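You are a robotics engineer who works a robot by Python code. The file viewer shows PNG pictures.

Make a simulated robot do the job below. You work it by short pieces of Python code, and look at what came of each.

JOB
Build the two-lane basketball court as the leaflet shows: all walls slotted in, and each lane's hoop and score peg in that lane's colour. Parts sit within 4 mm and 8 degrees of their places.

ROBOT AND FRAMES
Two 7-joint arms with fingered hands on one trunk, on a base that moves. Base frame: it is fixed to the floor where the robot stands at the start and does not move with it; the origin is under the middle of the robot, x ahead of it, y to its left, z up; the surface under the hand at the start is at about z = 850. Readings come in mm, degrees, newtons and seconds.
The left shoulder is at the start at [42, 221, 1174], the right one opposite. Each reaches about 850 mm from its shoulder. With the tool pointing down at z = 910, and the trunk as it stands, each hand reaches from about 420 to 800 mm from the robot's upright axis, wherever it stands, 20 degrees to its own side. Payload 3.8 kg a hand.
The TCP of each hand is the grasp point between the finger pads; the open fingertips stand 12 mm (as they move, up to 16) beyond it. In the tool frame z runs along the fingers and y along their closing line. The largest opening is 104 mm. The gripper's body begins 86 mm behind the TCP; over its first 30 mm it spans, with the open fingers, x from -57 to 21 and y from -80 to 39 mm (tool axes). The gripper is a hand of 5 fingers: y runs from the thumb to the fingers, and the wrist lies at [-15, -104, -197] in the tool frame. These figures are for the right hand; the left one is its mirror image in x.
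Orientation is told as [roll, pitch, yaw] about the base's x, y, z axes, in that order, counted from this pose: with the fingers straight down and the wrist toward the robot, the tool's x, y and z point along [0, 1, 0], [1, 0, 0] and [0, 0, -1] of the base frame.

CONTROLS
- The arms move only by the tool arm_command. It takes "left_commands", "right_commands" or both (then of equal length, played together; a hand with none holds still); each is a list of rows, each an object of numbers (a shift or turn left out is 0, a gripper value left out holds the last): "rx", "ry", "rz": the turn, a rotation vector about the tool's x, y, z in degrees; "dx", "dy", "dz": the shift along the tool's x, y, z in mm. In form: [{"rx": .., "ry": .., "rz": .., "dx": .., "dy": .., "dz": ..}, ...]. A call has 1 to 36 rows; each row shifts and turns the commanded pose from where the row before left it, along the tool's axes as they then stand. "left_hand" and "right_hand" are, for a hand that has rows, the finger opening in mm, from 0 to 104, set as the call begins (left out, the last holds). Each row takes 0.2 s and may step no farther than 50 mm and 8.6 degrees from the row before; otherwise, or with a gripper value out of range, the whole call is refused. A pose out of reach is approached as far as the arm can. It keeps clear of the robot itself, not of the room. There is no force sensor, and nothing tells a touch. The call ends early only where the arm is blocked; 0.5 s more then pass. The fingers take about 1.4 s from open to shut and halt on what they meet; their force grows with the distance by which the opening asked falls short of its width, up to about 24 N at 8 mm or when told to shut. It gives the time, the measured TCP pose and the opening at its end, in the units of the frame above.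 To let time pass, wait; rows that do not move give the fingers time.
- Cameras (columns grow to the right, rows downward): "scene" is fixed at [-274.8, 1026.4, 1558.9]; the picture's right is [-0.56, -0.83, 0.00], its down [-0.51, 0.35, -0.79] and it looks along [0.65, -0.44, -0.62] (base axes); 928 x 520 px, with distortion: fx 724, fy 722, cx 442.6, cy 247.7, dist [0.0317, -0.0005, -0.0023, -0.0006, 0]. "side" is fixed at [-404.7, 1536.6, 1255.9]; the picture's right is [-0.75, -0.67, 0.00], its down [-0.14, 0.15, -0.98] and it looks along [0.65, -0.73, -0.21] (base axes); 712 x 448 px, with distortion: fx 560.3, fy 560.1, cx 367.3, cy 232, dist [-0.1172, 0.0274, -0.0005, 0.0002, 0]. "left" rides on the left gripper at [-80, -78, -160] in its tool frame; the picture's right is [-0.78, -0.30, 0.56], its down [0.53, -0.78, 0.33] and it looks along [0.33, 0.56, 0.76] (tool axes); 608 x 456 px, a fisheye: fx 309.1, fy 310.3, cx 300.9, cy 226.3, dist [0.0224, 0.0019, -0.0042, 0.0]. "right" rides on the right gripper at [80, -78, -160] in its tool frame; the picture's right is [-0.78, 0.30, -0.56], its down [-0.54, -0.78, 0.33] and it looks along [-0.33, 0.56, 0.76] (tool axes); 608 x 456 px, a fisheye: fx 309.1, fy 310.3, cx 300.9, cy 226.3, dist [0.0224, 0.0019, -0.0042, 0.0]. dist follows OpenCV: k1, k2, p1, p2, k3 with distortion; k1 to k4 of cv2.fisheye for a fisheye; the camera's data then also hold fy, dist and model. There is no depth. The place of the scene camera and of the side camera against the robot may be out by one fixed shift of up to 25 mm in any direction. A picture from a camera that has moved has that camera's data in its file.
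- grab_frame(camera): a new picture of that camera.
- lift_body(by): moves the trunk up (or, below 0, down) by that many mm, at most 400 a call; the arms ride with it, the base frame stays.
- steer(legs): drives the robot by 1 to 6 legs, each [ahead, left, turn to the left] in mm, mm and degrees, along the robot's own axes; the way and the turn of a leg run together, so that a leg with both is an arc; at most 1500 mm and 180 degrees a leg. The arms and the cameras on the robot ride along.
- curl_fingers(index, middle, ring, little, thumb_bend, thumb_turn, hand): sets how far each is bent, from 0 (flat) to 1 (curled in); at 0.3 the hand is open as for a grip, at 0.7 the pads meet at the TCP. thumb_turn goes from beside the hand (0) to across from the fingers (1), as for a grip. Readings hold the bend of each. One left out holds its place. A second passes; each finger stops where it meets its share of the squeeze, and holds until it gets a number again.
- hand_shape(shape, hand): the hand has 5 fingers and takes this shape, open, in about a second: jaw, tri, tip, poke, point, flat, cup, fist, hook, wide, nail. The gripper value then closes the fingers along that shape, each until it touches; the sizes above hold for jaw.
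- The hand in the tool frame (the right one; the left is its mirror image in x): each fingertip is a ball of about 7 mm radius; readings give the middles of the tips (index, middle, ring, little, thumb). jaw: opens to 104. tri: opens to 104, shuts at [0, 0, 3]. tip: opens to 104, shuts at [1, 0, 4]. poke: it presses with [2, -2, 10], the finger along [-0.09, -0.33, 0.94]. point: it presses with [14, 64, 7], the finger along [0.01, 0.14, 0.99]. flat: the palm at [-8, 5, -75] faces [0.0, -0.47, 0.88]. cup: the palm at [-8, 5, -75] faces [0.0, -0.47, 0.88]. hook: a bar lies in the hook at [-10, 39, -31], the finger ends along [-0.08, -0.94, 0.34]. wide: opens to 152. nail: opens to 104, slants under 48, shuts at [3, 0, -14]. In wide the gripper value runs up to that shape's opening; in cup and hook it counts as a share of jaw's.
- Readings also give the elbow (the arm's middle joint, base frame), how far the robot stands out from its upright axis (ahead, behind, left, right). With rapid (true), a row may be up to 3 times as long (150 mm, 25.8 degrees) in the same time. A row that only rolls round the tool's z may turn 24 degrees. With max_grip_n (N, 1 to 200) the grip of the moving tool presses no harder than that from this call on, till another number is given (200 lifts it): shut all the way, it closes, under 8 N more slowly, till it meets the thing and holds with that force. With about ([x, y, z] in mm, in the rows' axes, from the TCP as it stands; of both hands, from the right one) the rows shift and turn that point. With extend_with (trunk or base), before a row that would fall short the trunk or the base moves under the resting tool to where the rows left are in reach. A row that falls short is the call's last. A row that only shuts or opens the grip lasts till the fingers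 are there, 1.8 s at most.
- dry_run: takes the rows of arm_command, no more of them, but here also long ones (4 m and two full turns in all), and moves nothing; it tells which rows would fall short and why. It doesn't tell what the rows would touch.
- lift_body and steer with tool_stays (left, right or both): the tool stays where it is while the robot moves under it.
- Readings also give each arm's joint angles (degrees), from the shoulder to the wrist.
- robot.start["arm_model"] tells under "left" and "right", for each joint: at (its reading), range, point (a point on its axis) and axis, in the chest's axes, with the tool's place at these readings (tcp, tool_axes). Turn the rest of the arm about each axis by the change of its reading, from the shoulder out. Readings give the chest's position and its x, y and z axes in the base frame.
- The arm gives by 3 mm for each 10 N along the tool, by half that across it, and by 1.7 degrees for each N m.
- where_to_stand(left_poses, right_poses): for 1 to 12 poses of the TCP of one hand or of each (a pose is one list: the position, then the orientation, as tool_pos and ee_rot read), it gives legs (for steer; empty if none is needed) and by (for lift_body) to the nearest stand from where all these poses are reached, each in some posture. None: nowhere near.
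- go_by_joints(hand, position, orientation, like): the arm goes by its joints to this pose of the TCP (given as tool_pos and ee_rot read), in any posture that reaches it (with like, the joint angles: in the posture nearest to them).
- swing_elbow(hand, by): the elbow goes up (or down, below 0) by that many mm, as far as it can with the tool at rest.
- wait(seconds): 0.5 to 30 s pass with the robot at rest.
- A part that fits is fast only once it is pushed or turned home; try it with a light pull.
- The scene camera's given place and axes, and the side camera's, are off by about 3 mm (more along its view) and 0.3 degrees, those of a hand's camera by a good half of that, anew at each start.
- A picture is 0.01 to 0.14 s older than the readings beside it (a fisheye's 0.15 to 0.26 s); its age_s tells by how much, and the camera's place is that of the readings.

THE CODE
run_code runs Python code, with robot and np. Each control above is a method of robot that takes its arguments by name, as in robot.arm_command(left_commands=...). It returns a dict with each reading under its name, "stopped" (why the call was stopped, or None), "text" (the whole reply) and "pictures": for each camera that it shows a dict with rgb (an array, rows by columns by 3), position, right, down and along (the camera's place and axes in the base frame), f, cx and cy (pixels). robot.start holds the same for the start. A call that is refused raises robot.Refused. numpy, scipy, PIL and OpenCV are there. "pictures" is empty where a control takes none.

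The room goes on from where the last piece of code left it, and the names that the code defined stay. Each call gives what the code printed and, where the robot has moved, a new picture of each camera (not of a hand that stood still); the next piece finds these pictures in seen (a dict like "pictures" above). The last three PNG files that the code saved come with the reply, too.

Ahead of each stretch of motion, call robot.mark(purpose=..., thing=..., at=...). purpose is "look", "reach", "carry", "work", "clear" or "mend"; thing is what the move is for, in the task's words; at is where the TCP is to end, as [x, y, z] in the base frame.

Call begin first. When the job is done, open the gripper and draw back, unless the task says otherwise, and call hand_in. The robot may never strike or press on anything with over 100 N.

Request:
begin()

```text
The code runs in /workdir/runs/start0.
time_s: 0.0
left_tool_pos: [290.9, 420.9, 1156.9]
left_ee_rot: [0.0, 0.0, 0.0]
left_gripper_width: 103.5
left_shape: jaw
left_bend: [0.3, 0.3, 0.3, 0.3, 0.3, 0.97]
left_fingertips: [[-5.8, 58.4, 2.7], [10.6, 59.0, 4.0], [28.1, 59.5, 0.6], [43.0, 57.0, -19.1], [0.2, -58.2, 2.9]]
left_joint angles: [91.1, 125.2, -49.6, 130.3, 110.0, -78.1, 11.3]
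left_elbow: [-105.0, 471.1, 1206.2]
right_tool_pos: [424.6, 71.4, 1099.7]
right_ee_rot: [0.0, -0.1, -0.1]
right_gripper_width: 103.7
right_shape: jaw
right_bend: [0.3, 0.3, 0.3, 0.3, 0.3, 0.97]
right_fingertips: [[5.9, 57.8, 2.8], [-10.8, 59.5, 4.0], [-27.8, 59.3, 0.0], [-42.7, 56.9, -18.7], [0.3, -59.5, 2.2]]
right_joint angles: [119.2, 15.9, -88.9, 108.4, -103.8, 91.6, -87.8]
right_elbow: [309.0, -272.8, 1286.6]
trunk travel left (down, up): [-250.0, 206.0]
robot x, y, heading: [-0.4, 1.2, 0.2]
stands out: [501.0, 316.0, 541.0, 322.0]
chest position: [2.1, 0.3, 1177.5]
chest axes: [[0.9936, 0.0, -0.1129], [0.0, 1.0, -0.0001], [0.1129, 0.0001, 0.9936]]
at 0 s; pictures: scene, right, left, side
```

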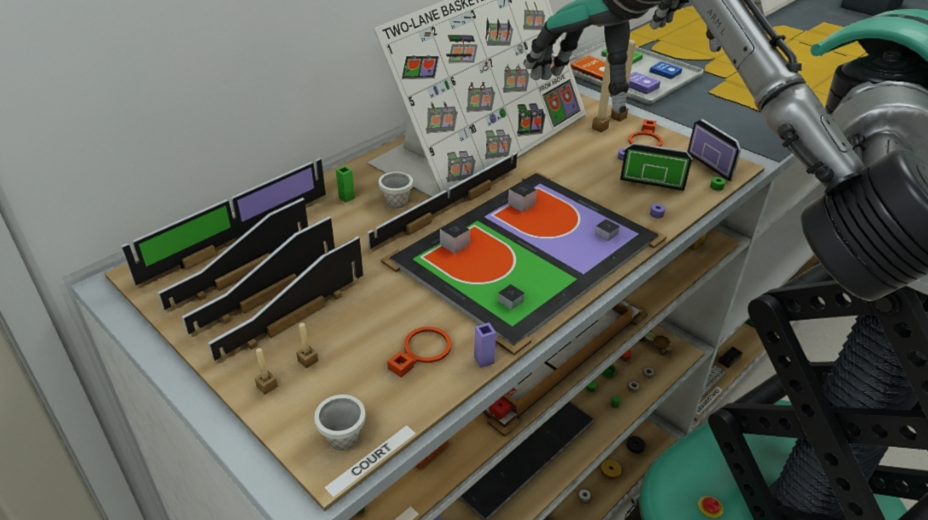

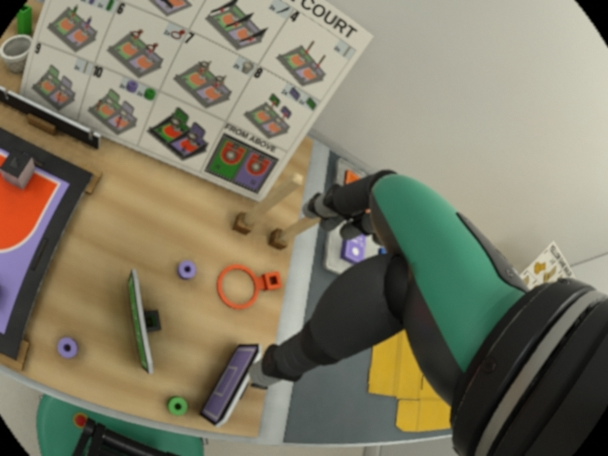

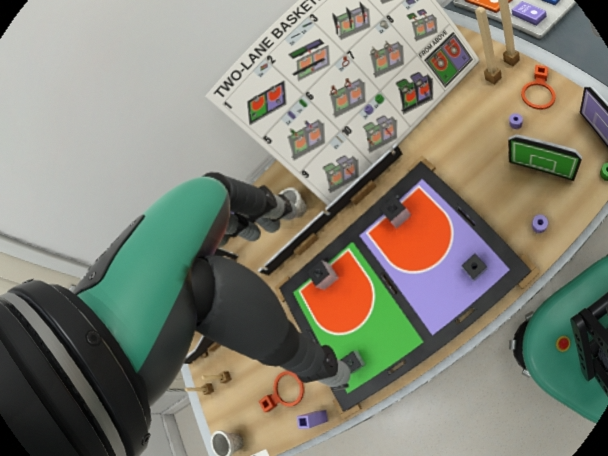

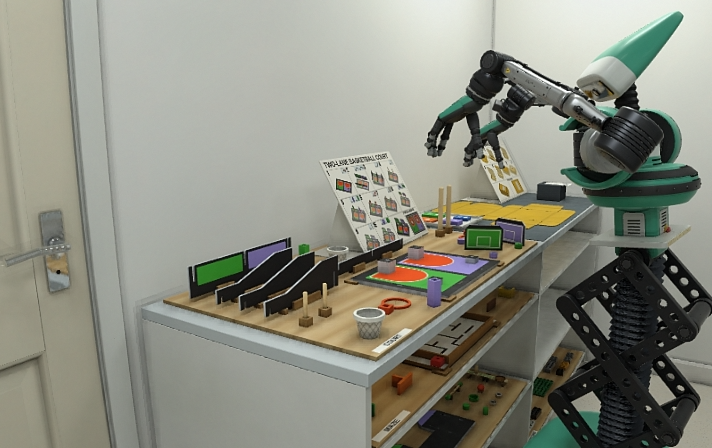

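```python
import numpy as np, cv2, os, pickle
from PIL import Image
print(robot.start.keys())
P0=robot.start['pictures']
for k,v in P0.items():
    print(k,{a:(b if a!='rgb' else b.shape) for a,b in v.items()})
print(robot.start['arm_model'])
def crop(pic,x0,y0,x1,y1,s=4,name='c.png',interp=cv2.INTER_CUBIC):
    im=pic['rgb'] if isinstance(pic,dict) else pic
    c=im[y0:y1,x0:x1]
    c=cv2.resize(c,None,fx=s,fy=s,interpolation=interp)
    Image.fromarray(c).save(name)
    return c
crop(P0['scene'],370,0,600,200,5,'a.png')
crop(P0['right'],0,0,380,210,4,'b.png')
crop(P0['left'],200,0,490,220,5,'c.png')
print([m for m in dir(robot) if not m.startswith('_')])
```

```text
dict_keys(['stopped', 'text', 'time_s', 'left_tool_pos', 'left_ee_rot', 'left_gripper_width', 'left_shape', 'left_bend', 'left_fingertips', 'left_joint angles', 'left_elbow', 'right_tool_pos', 'right_ee_rot', 'right_gripper_width', 'right_shape', 'right_bend', 'right_fingertips', 'right_joint angles', 'right_elbow', 'trunk travel left (down, up)', 'robot x, y, heading', 'stands out', 'chest position', 'chest axes', 'pictures', 'arm_model'])
scene {'position': array([-274.8, 1026.4, 1558.9]), 'right': array([-0.5599, -0.8286,  0.    ]), 'down': array([-0.5124,  0.3462, -0.7858]), 'along': array([ 0.6511, -0.44  , -0.6184]), 'f': 724.0, 'cx': 442.6, 'cy': 247.7, 'fy': 722.0, 'dist': array([ 0.0317, -0.0005, -0.0023, -0.0006,  0.    ]), 'model': 'radial', 'age_s': 0.059, 'rgb': (520, 928, 3)}
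right {'position': array([ 347.5,  151.9, 1259.9]), 'right': array([ 0.2975, -0.7759,  0.5563]), 'down': array([-0.7758, -0.5361, -0.3329]), 'along': array([ 0.5565, -0.3325, -0.7614]), 'f': 309.1, 'cx': 300.9, 'cy': 226.3, 'fy': 310.3, 'dist': array([ 0.0224,  0.0019, -0.0042,  0.    ]), 'model': 'fisheye', 'age_s': 0.206, 'rgb': (456, 608, 3)}
left {'position': array([ 213.1,  340.8, 1317.1]), 'right': array([-0.2966, -0.7763, -0.5561]), 'down': array([-0.7771,  0.5347, -0.3319]), 'along': array([ 0.5551,  0.3337, -0.762 ]), 'f': 309.1, 'cx': 300.9, 'cy': 226.3, 'fy': 310.3, 'dist': array([ 0.0224,  0.0019, -0.0042,  0.    ]), 'model': 'fisheye', 'age_s': 0.232, 'rgb': (456, 608, 3)}
side {'position': array([-404.7, 1536.6, 1255.9]), 'right': array([-0.7465, -0.6654,  0.    ]), 'down': array([-0.1382,  0.155 , -0.9782]), 'along': array([ 0.6508, -0.7303, -0.2077]), 'f': 560.3, 'cx': 367.3, 'cy': 232.0, 'fy': 560.1, 'dist': array([-0.1172,  0.0274, -0.0005,  0.0002,  0.    ]), 'model': 'radial', 'age_s': 0.101, 'rgb': (448, 712, 3)}
{'left': {'at': [91.13, 125.23, -49.61, 130.26, 110.03, -78.14, 11.35], 'range': [[-66.0, 170.0], [-23.0, 147.0], [-147.0, 147.0], [2.0, 144.0], [-164.0, 164.0], [-115.0, 115.0], [-172.0, 172.0]], 'point': [[39.8, 151.9, 0.3], [39.8, 221.0, 0.3], [-10.7, 292.5, -0.7], [-110.6, 472.5, 16.5], [-24.1, 479.1, 82.5], [162.7, 436.1, 196.5], [200.6, 436.1, 156.6]], 'axis': [[0.0, -1.0, -0.0001], [-0.0198, -0.0001, 0.9998], [0.5768, -0.8168, 0.0113], [0.5443, 0.3739, -0.7509], [-0.8376, 0.1926, -0.5112], [-0.1427, -0.9804, -0.1355], [-0.6881, -0.0001, 0.7256]], 'slides': [False, False, False, False, False, False, False], 'tcp': [288.8, 421.2, 12.3], 'tool_axes': [[0.0, 1.0, 0.0001], [0.9936, 0.0, 0.1129], [0.1129, 0.0001, -0.9936]]}, 'right': {'at':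 [119.25, 15.86, -88.91, 108.42, -103.84, 91.61, -87.79], 'range': [[-66.0, 170.0], [-23.0, 147.0], [-147.0, 147.0], [2.0, 144.0], [-164.0, 164.0], [-115.0, 115.0], [-172.0, 172.0]], 'point': [[39.8, -152.2, 0.2], [39.8, -221.2, 0.2], [113.3, -245.2, 41.4], [291.7, -272.6, 141.9], [312.3, -166.5, 155.9], [301.7, 56.3, 154.6], [339.5, 56.3, 114.6]], 'axis': [[0.0, -1.0, -0.0001], [0.4887, 0.0001, -0.8725], [0.8392, -0.2733, 0.4701], [-0.4932, -0.0184, 0.8697], [-0.0479, 0.9988, -0.006], [-0.7254, -0.0389, -0.6872], [0.6877, 0.0005, -0.726]], 'slides': [False, False, False, False, False, False, False], 'tcp': [427.6, 71.4, -29.7], 'tool_axes': [[-0.0005, 1.0, 0.0002], [0.9937, 0.0005, 0.1123], [0.1123, 0.0002, -0.9937]]}}
['Refused', 'start']
at 0 s; pictures: a.png, b.png, c.png
```

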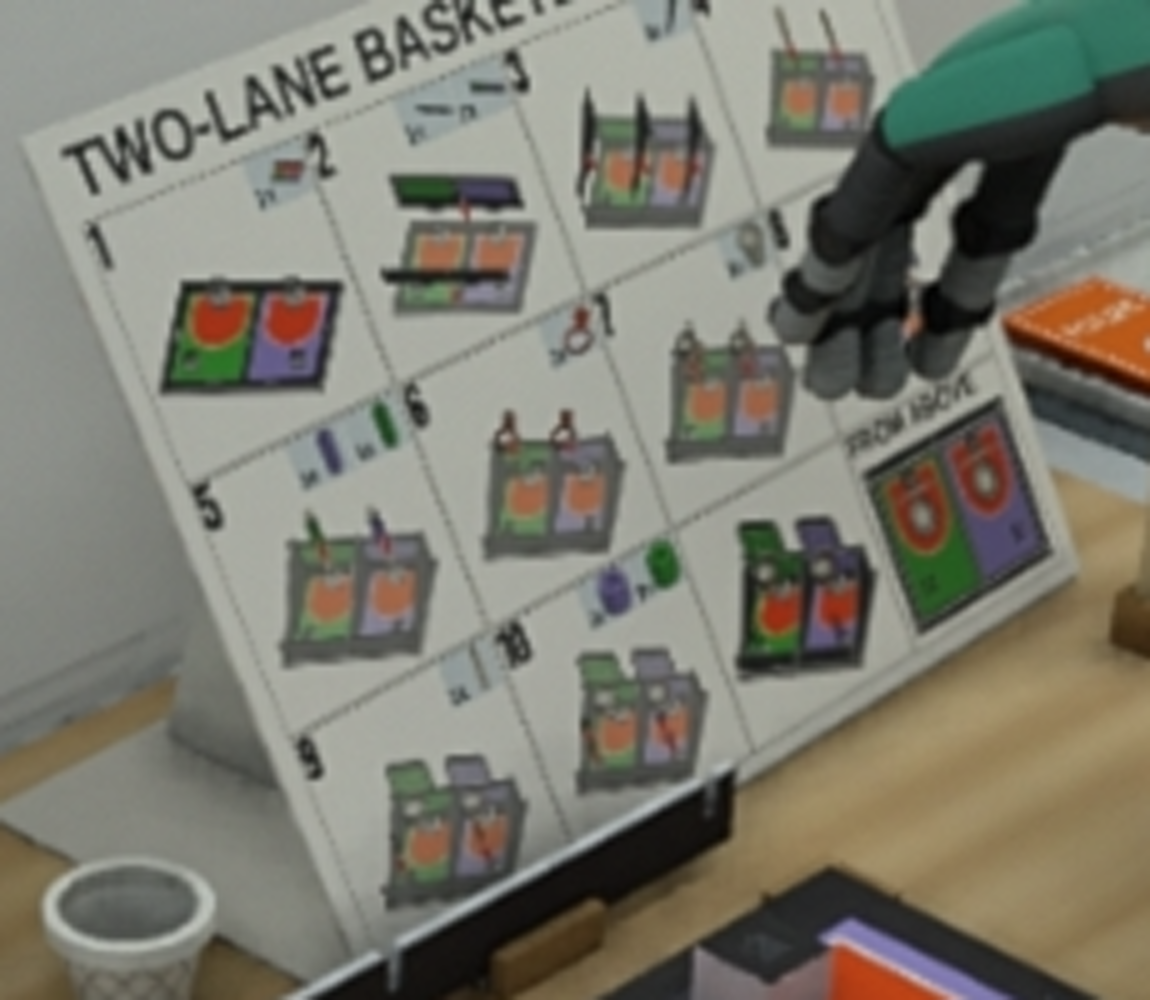

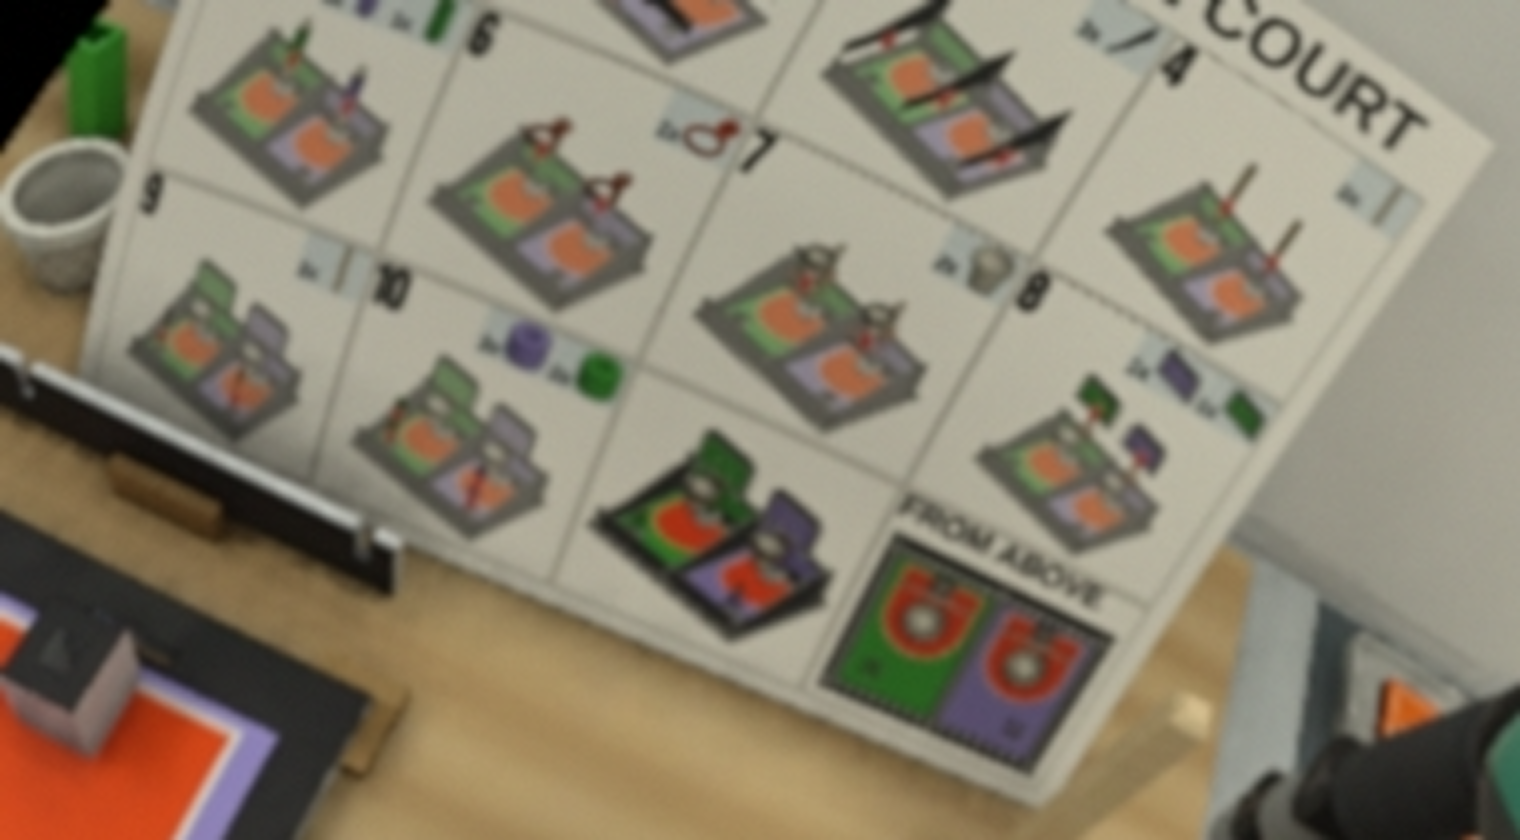

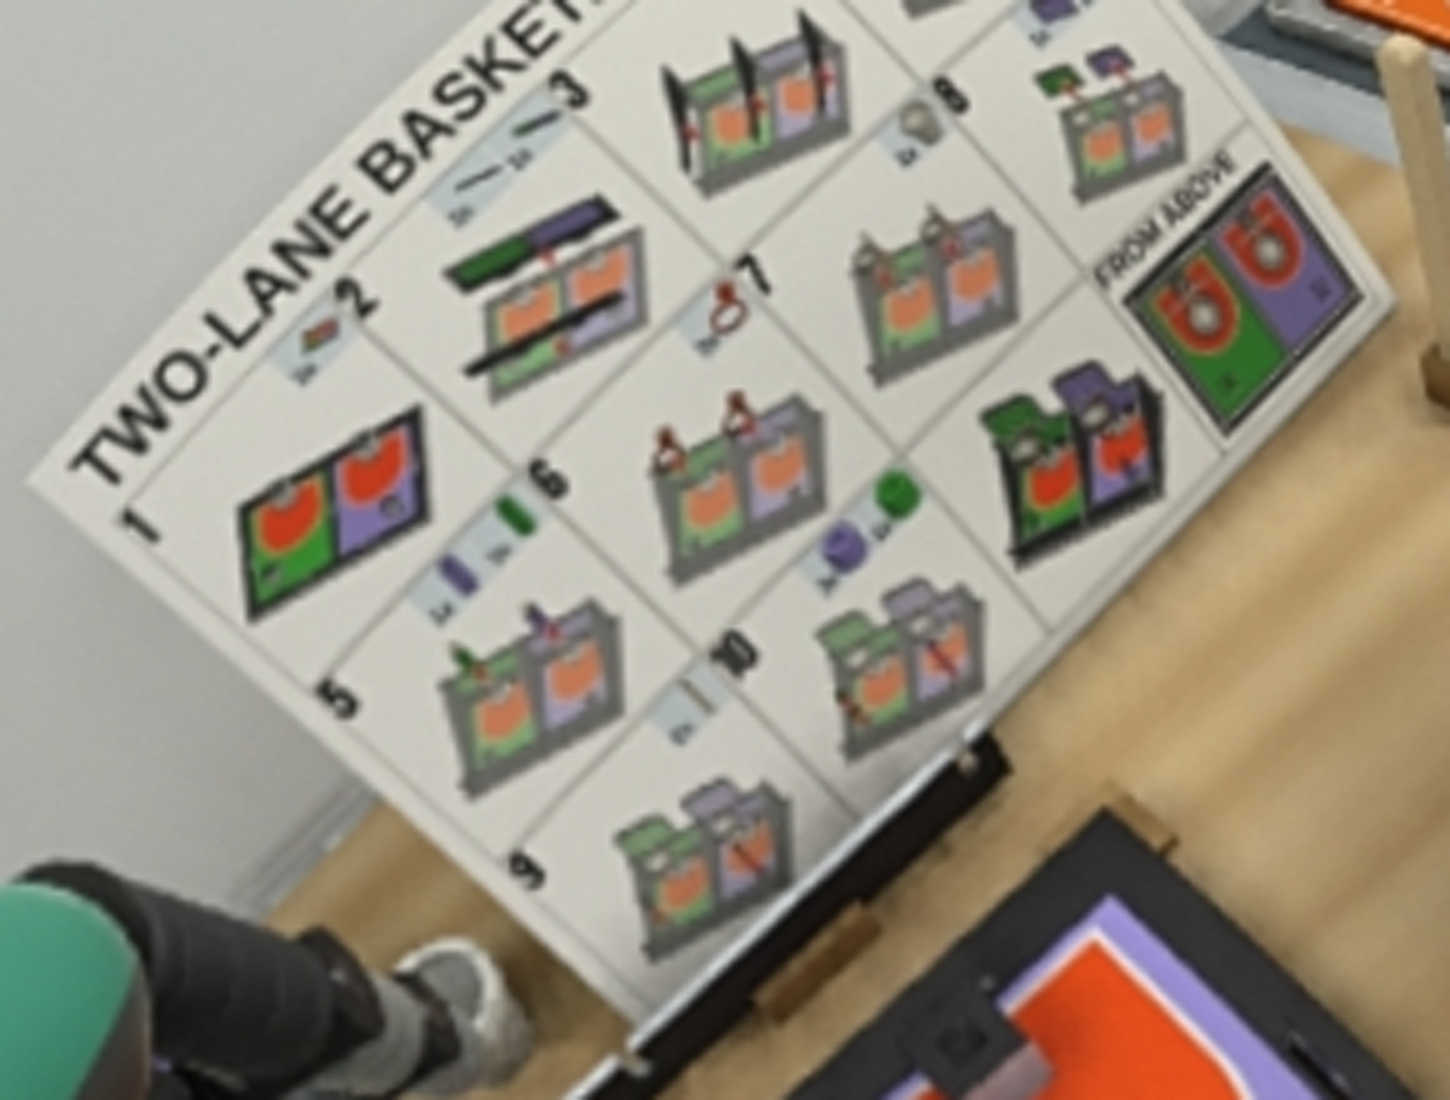

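```python
import numpy as np, cv2, time
from PIL import Image
from scipy.spatial.transform import Rotation as Rot
from scipy.optimize import least_squares
def camR(c): return np.array([c['right'],c['down'],c['along']],float)
def proj(c,P):
    P=np.asarray(P,float); sh=P.shape[:-1]
    X=(P.reshape(-1,3)-c['position'])@camR(c).T
    d=c['dist']
    if c['model']=='fisheye':
        r=np.hypot(X[:,0],X[:,1]); th=np.arctan2(r,X[:,2])
        td=th*(1+d[0]*th**2+d[1]*th**4+d[2]*th**6+d[3]*th**8)
        s=td/np.maximum(r,1e-9); x=X[:,0]*s; y=X[:,1]*s
    else:
        a=X[:,0]/X[:,2]; b=X[:,1]/X[:,2]; r2=a*a+b*b
        k=1+d[0]*r2+d[1]*r2**2+d[4]*r2**3
        x=a*k+2*d[2]*a*b+d[3]*(r2+2*a*a); y=b*k+d[2]*(r2+2*b*b)+2*d[3]*a*b
    return np.stack([c['f']*x+c['cx'],c['fy']*y+c['cy']],-1).reshape(sh+(2,))
def ray(c,uv):
    uv=np.asarray(uv,float); sh=uv.shape[:-1]; uv=uv.reshape(-1,2)
    x=(uv[:,0]-c['cx'])/c['f']; y=(uv[:,1]-c['cy'])/c['fy']; d=c['dist']
    if c['model']=='fisheye':
        td=np.hypot(x,y); th=td.copy()
        for i in range(20):
            th=td/(1+d[0]*th**2+d[1]*th**4+d[2]*th**6+d[3]*th**8)
        s=np.sin(th)/np.maximum(td,1e-9); v=np.stack([x*s,y*s,np.cos(th)],-1)
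    else:
        a,b=x.copy(),y.copy()
        for i in range(30):
            r2=a*a+b*b; k=1+d[0]*r2+d[1]*r2**2+d[4]*r2**3
            a=(x-(2*d[2]*a*b+d[3]*(r2+2*a*a)))/k; b=(y-(d[2]*(r2+2*b*b)+2*d[3]*a*b))/k
        v=np.stack([a,b,np.ones_like(a)],-1); v/=np.linalg.norm(v,axis=1)[:,None]
    return (v@np.linalg.inv(camR(c)).T).reshape(sh+(3,))
def onz(c,uv,z):
    r=ray(c,uv); t=(z-c['position'][2])/r[...,2]
    return c['position']+r*t[...,None]
def tri(obs):
    A=np.zeros((3,3)); b=np.zeros(3)
    for c,uv in obs:
        r=ray(c,uv); r=r/np.linalg.norm(r); M=np.eye(3)-np.outer(r,r); A+=M; b+=M@c['position']
    p=np.linalg.solve(A,b)
    return p,[np.round(proj(c,p)-uv,1).tolist() for c,uv in obs]
def save(im,name): Image.fromarray(np.clip(im,0,255).astype(np.uint8)).save(name)
def zoom(pic,x0,y0,x1,y1,s=6,name=None,grid=10,gamma=1.0,pts=None,lines=None):
    im=pic['rgb'].astype(np.float32)
    W=int((x1-x0)*s); H=int((y1-y0)*s)
    M=np.array([[1/s,0,x0],[0,1/s,y0]],np.float32)
    c=cv2.warpAffine(im,M,(W,H),flags=cv2.INTER_CUBIC|cv2.WARP_INVERSE_MAP)
    c=(255*(np.clip(c,0,255)/255)**gamma).astype(np.uint8).copy()
    if grid:
        for x in range(int(np.ceil(x0/grid))*grid,int(x1),grid):
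            X=int((x-x0)*s); cv2.line(c,(X,0),(X,8),(255,255,0),1); cv2.putText(c,str(x),(X+2,18),0,0.38,(255,255,0),1)
            for y in range(int(np.ceil(y0/grid))*grid,int(y1),grid):
                cv2.circle(c,(X,int((y-y0)*s)),1,(0,255,255),-1)
        for y in range(int(np.ceil(y0/grid))*grid,int(y1),grid):
            Y=int((y-y0)*s); cv2.line(c,(0,Y),(8,Y),(255,255,0),1); cv2.putText(c,str(y),(10,Y+4),0,0.38,(255,255,0),1)
    if pts is not None:
        for p in proj(pic,np.array(pts,float)).reshape(-1,2):
            cv2.drawMarker(c,(int(round((p[0]-x0)*s)),int(round((p[1]-y0)*s))),(255,0,255),cv2.MARKER_CROSS,9,1)
    if lines is not None:
        for L in lines:
            L=np.array(L,float); Q=np.concatenate([np.linspace(L[i],L[i+1],6) for i in range(len(L)-1)])
            q=(proj(pic,Q)-[x0,y0])*s
            cv2.polylines(c,[np.round(q*16).astype(np.int32)],False,(255,0,255),1,cv2.LINE_AA,4)
    if name: save(c,name)
    return c
def ortho(pic,xr,yr,z,s=2,name=None,grid=50,gamma=1.0,lines=None):
    # picture: up = +x, left = +y
    xs=xr[1]-np.arange(int((xr[1]-xr[0])*s))/s; ys=yr[1]-np.arange(int((yr[1]-yr[0])*s))/s
    X,Y=np.meshgrid(xs,ys,indexing='ij')
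    uv=proj(pic,np.stack([X,Y,np.full_like(X,z)],-1)).astype(np.float32)
    c=cv2.remap(pic['rgb'].astype(np.float32),uv[...,0],uv[...,1],cv2.INTER_CUBIC)
    c=(255*(np.clip(c,0,255)/255)**gamma).astype(np.uint8).copy()
    if grid:
        for x in range(int(np.ceil(xr[0]/grid))*grid,int(xr[1]),grid):
            R=int((xr[1]-x)*s); cv2.putText(c,str(x),(2,R+4),0,0.4,(255,255,0),1)
            for y in range(int(np.ceil(yr[0]/grid))*grid,int(yr[1]),grid):
                cv2.drawMarker(c,(int((yr[1]-y)*s),R),(0,255,255),cv2.MARKER_CROSS,5,1)
        for y in range(int(np.ceil(yr[0]/grid))*grid,int(yr[1]),grid):
            cv2.putText(c,str(y),(int((yr[1]-y)*s)-12,12),0,0.4,(255,255,0),1)
    if lines is not None:
        for L in lines:
            L=np.array(L,float); q=np.stack([(yr[1]-L[:,1])*s,(xr[1]-L[:,0])*s],-1)
            cv2.polylines(c,[np.round(q*16).astype(np.int32)],False,(255,0,255),1,cv2.LINE_AA,4)
    if name: save(c,name)
    return c
def grab(cam,n=1):
    ims=[]
    for i in range(n):
        r=robot.grab_frame(camera=cam); p=r['pictures'][cam]; ims.append(p['rgb'].astype(np.float32))
    p=dict(p); p['rgb']=np.mean(ims,0); p['sd']=float(np.std(ims,0).mean()); p['t']=r.get('time_s')
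    return p
t=time.time()
S0={k:grab(k,6) for k in ['scene','side','left','right']}
print(time.time()-t,[(k,v['sd'],v['t']) for k,v in S0.items()])
ortho(S0['scene'],(150,800),(-150,1000),850,1.4,'a.png')
ortho(S0['left'],(150,800),(-150,1000),850,1.4,'b.png')
ortho(S0['right'],(150,800),(-150,1000),850,1.4,'c.png')
```

```text
11.032304048538208 [('scene', 0.6624914407730103, None), ('side', 0.6760662794113159, None), ('left', 5.099691867828369, None), ('right', 2.9962830543518066, None)]
at 0 s; pictures: a.png, b.png, c.png
```

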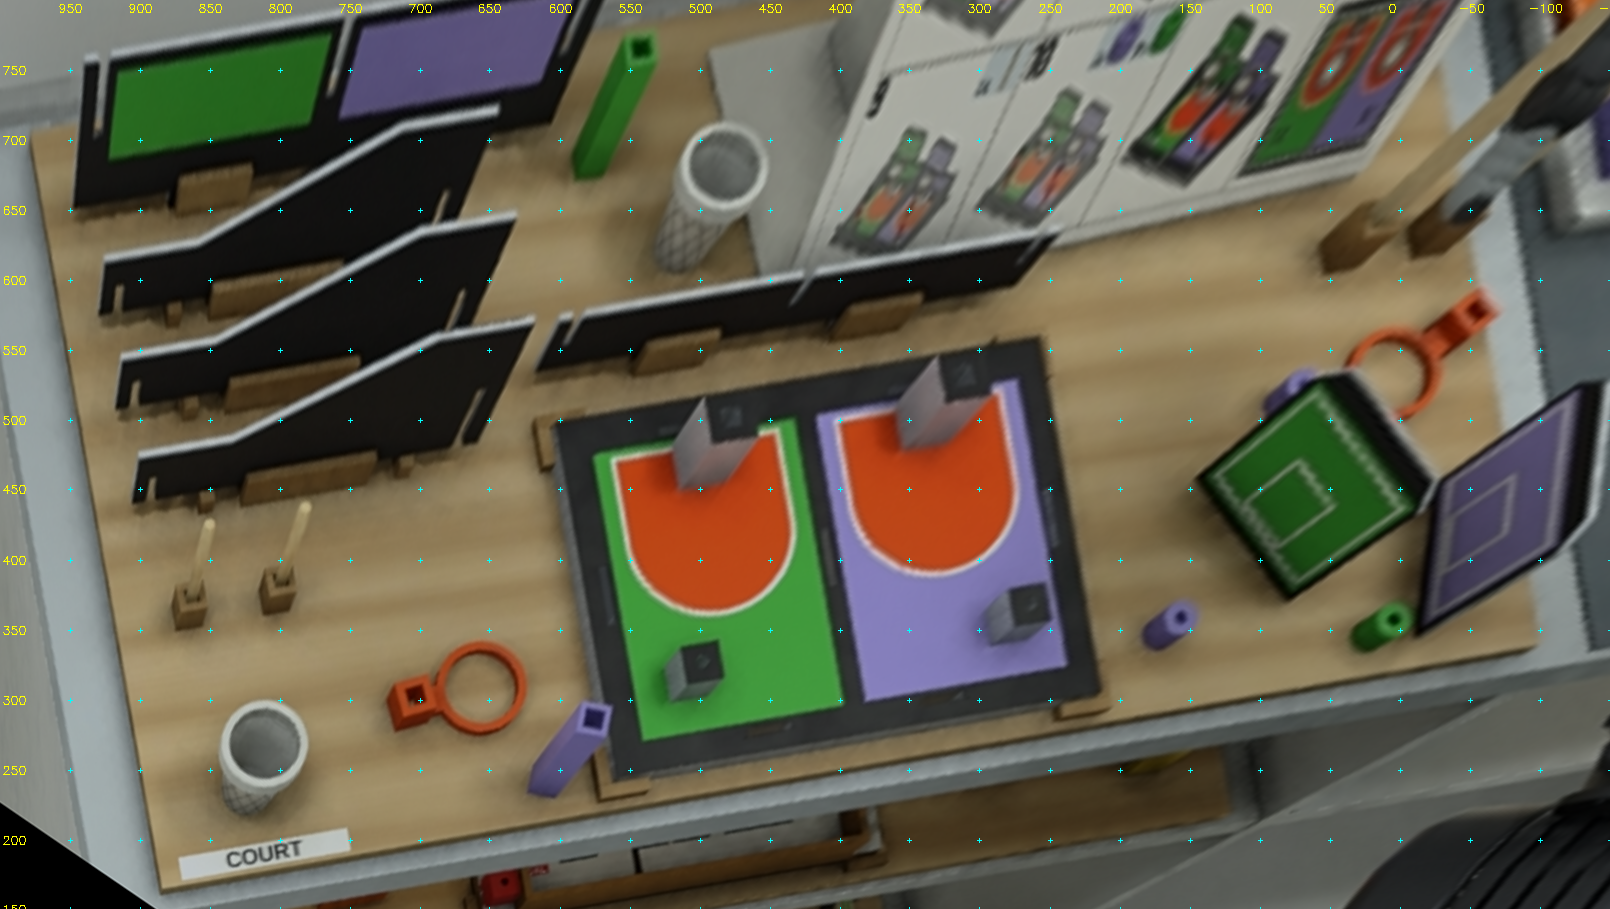

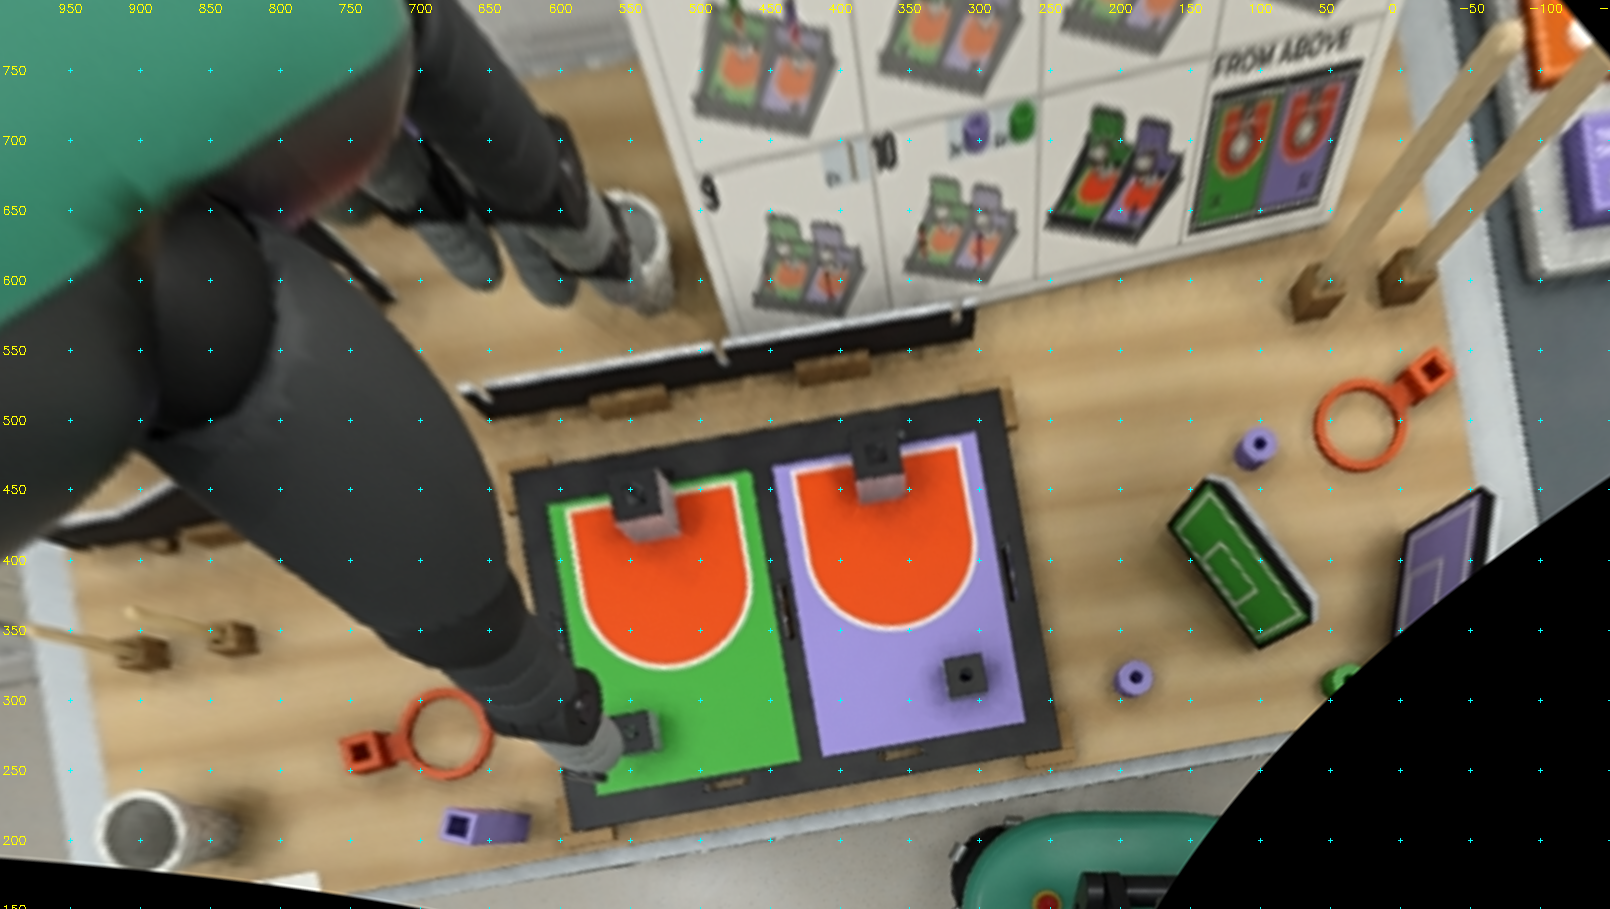

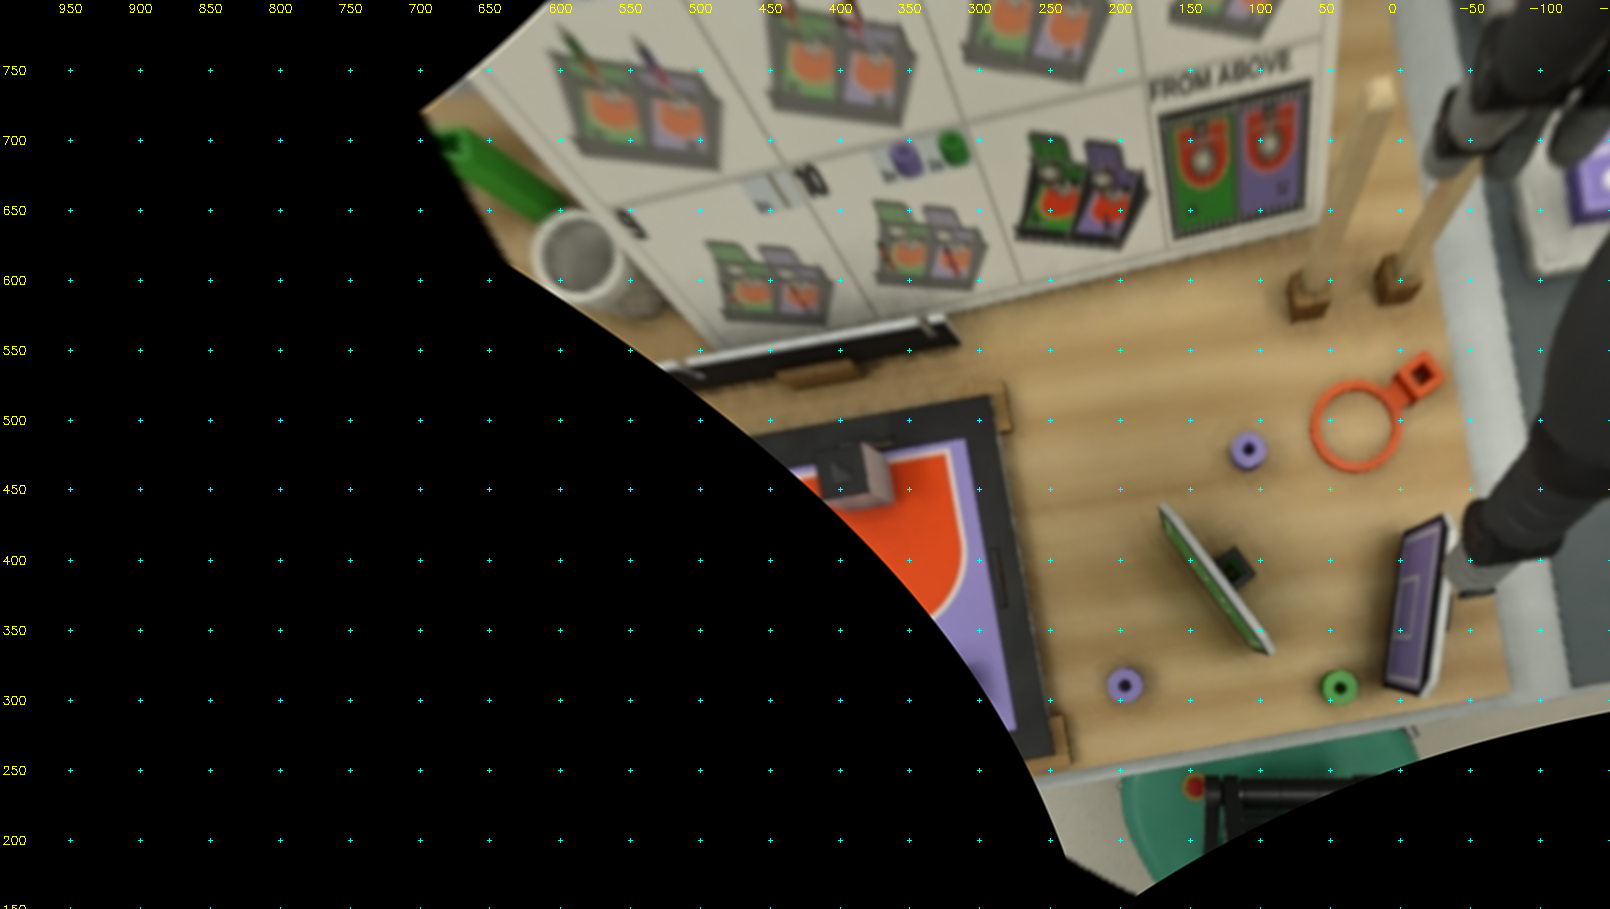

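```python
S0['left']=grab('left',24); S0['right']=grab('right',16)
zoom(S0['scene'],110,140,380,410,5.5,'a.png',grid=20,gamma=0.7)
zoom(S0['scene'],350,140,680,370,5,'b.png',grid=20,gamma=0.6)
zoom(S0['side'],170,170,540,370,4.5,'c.png',grid=20,gamma=0.7)
```

```text
at 0 s; pictures: a.png, b.png, c.png
```

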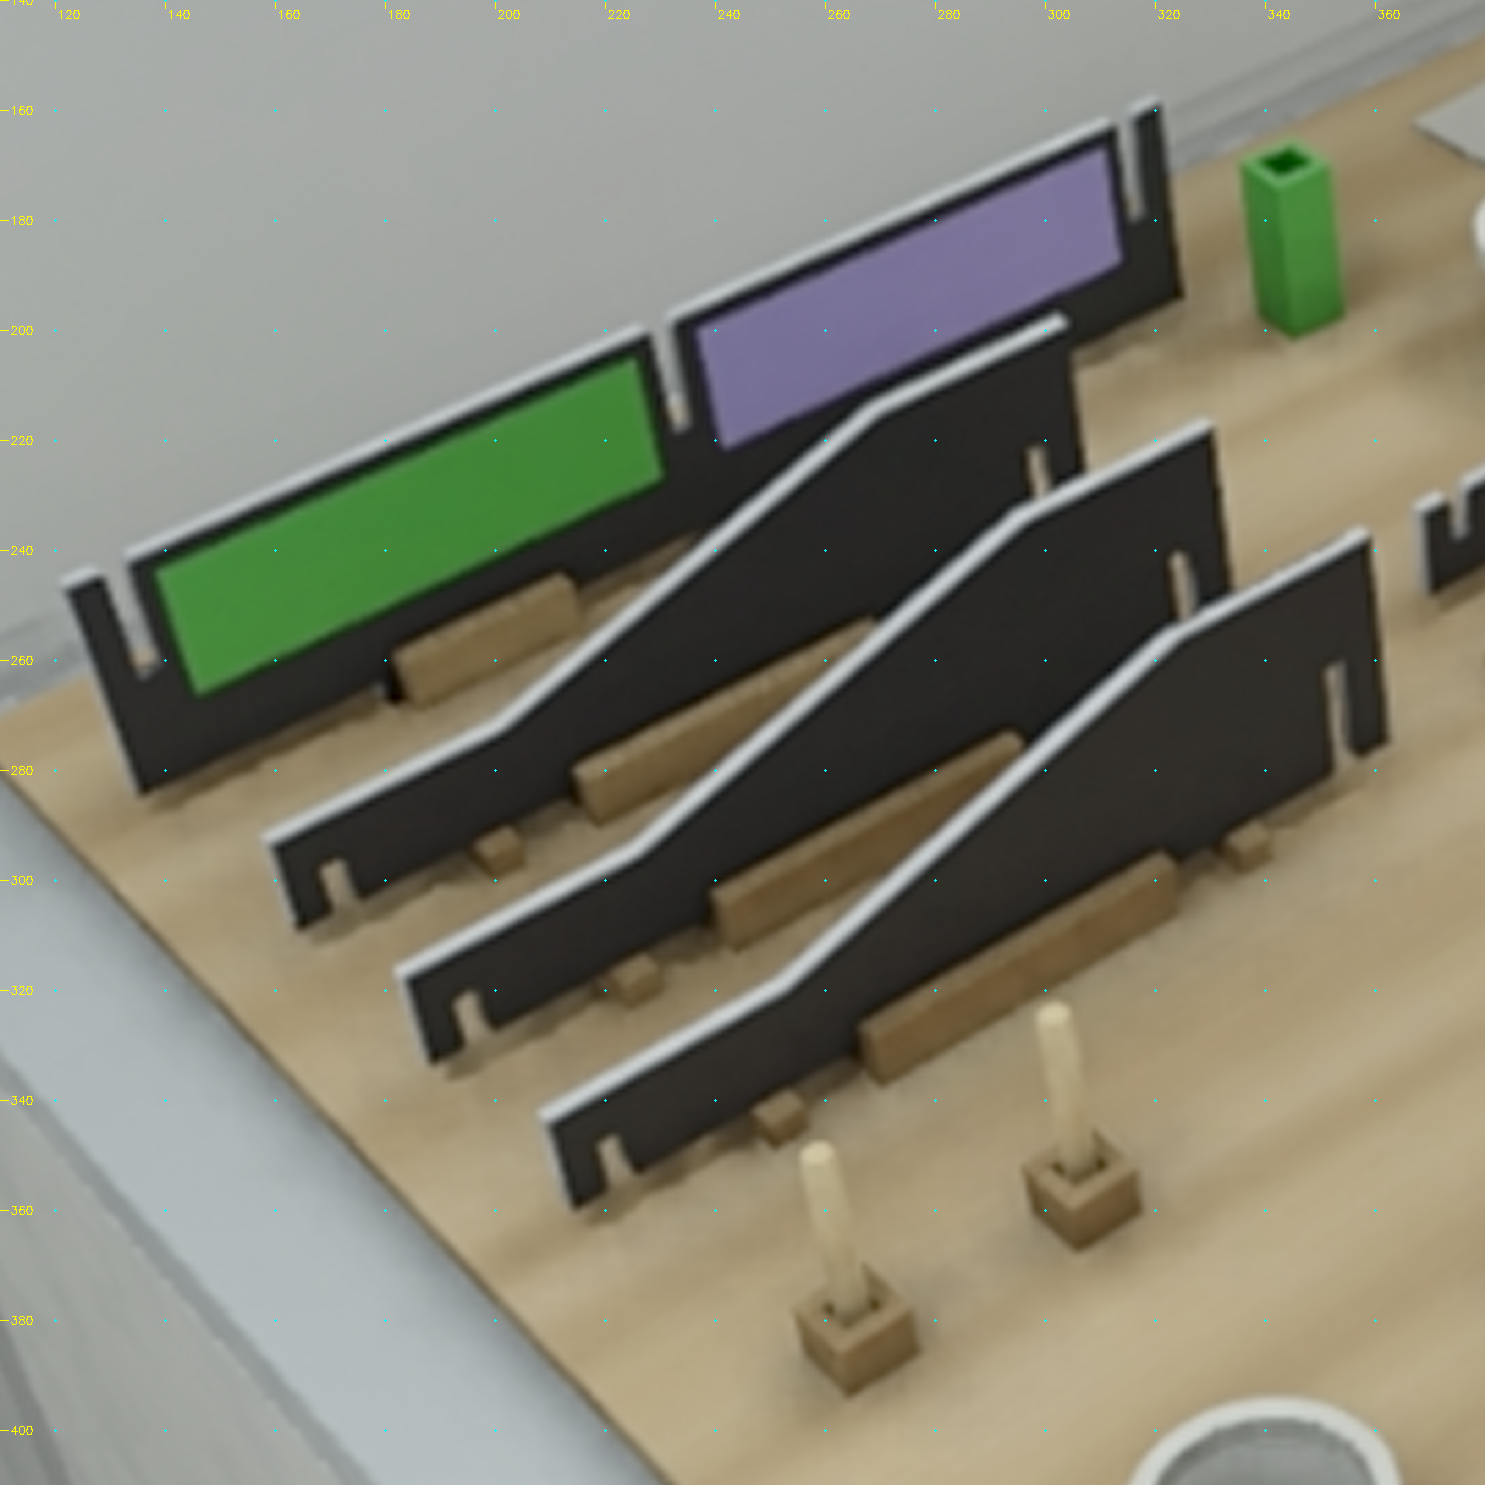

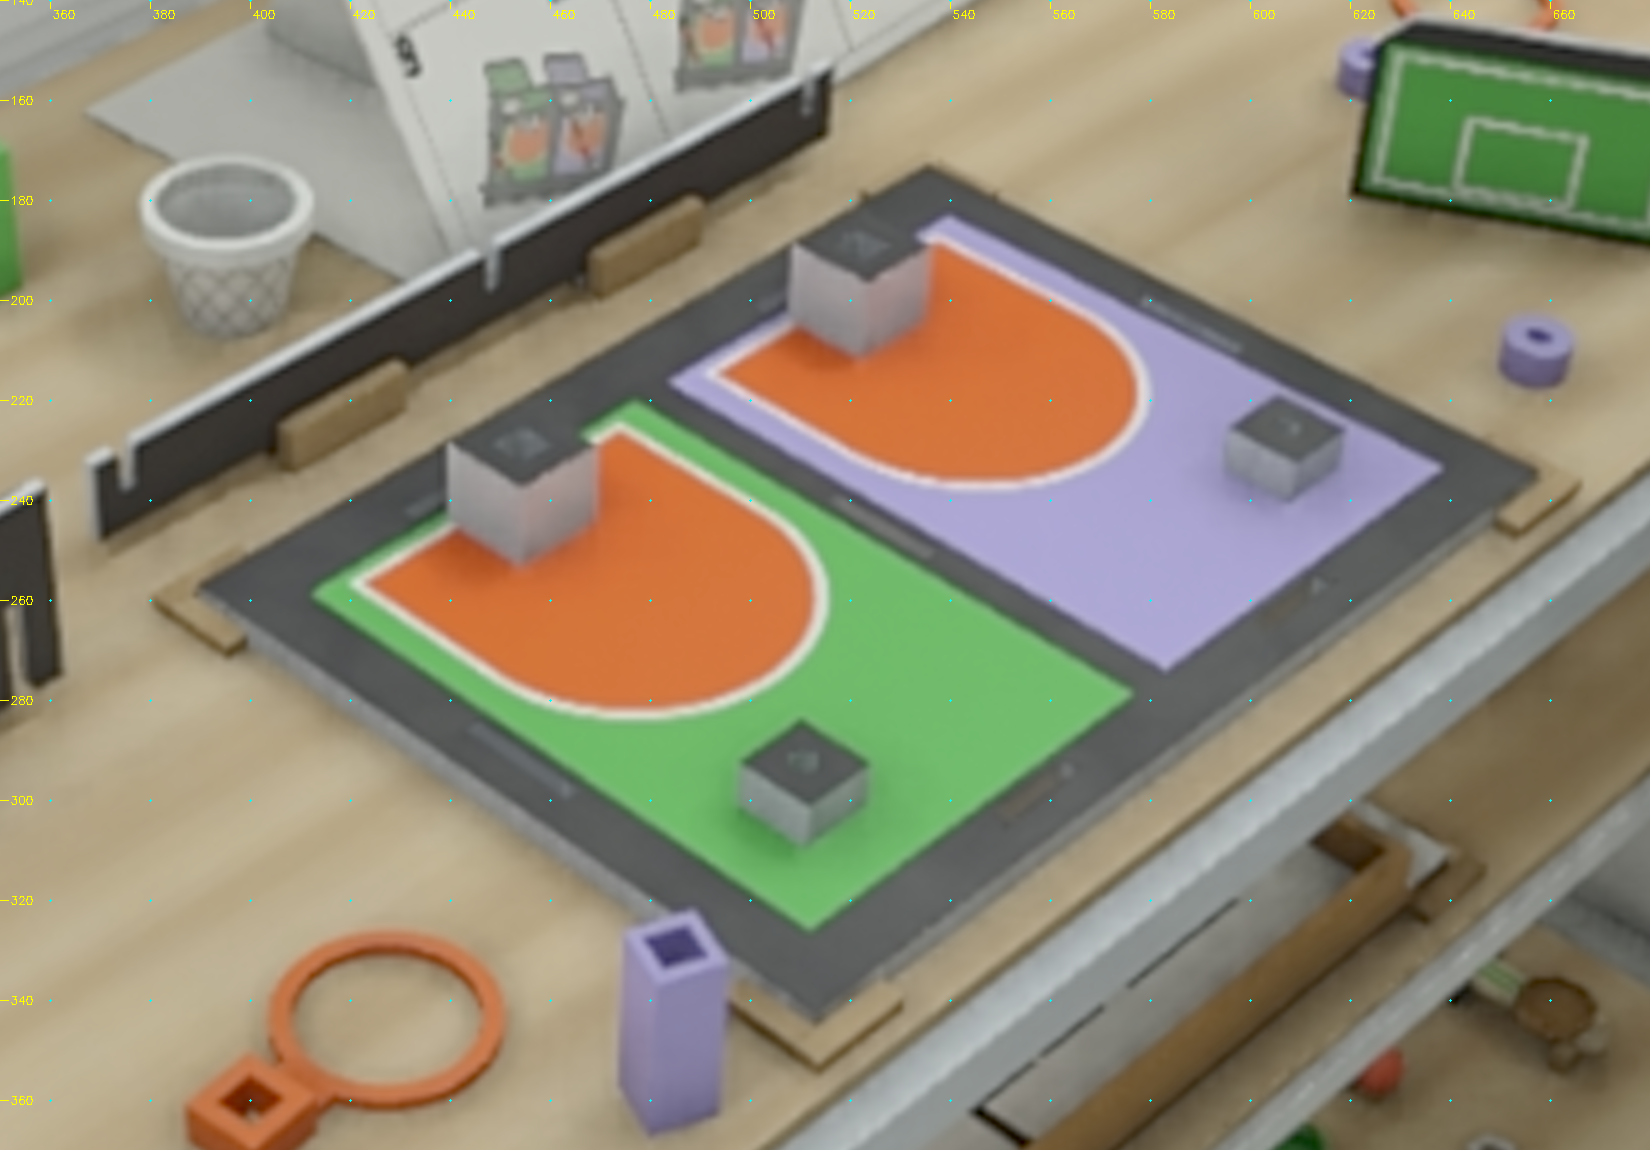

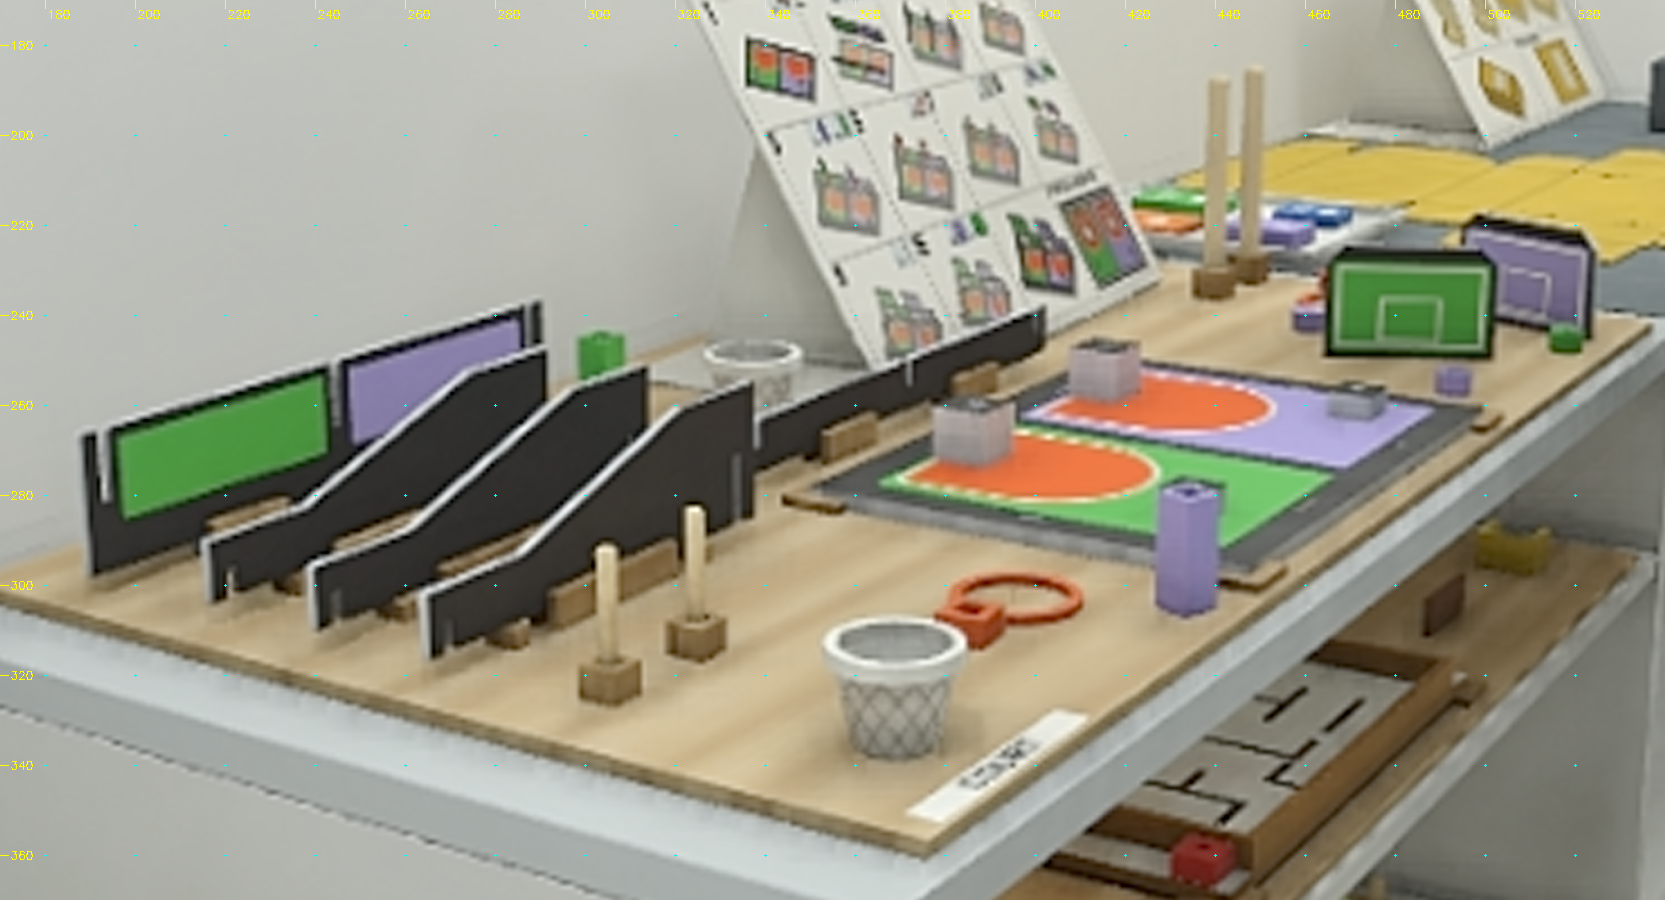

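```python
zoom(S0['left'],255,135,545,425,5.2,'a.png',grid=20,gamma=0.6)
zoom(S0['right'],0,120,320,440,4.7,'b.png',grid=20,gamma=0.6)
zoom(S0['scene'],560,50,780,260,7,'c.png',grid=20,gamma=0.7)
```

```text
at 0 s; pictures: a.png, b.png, c.png
```

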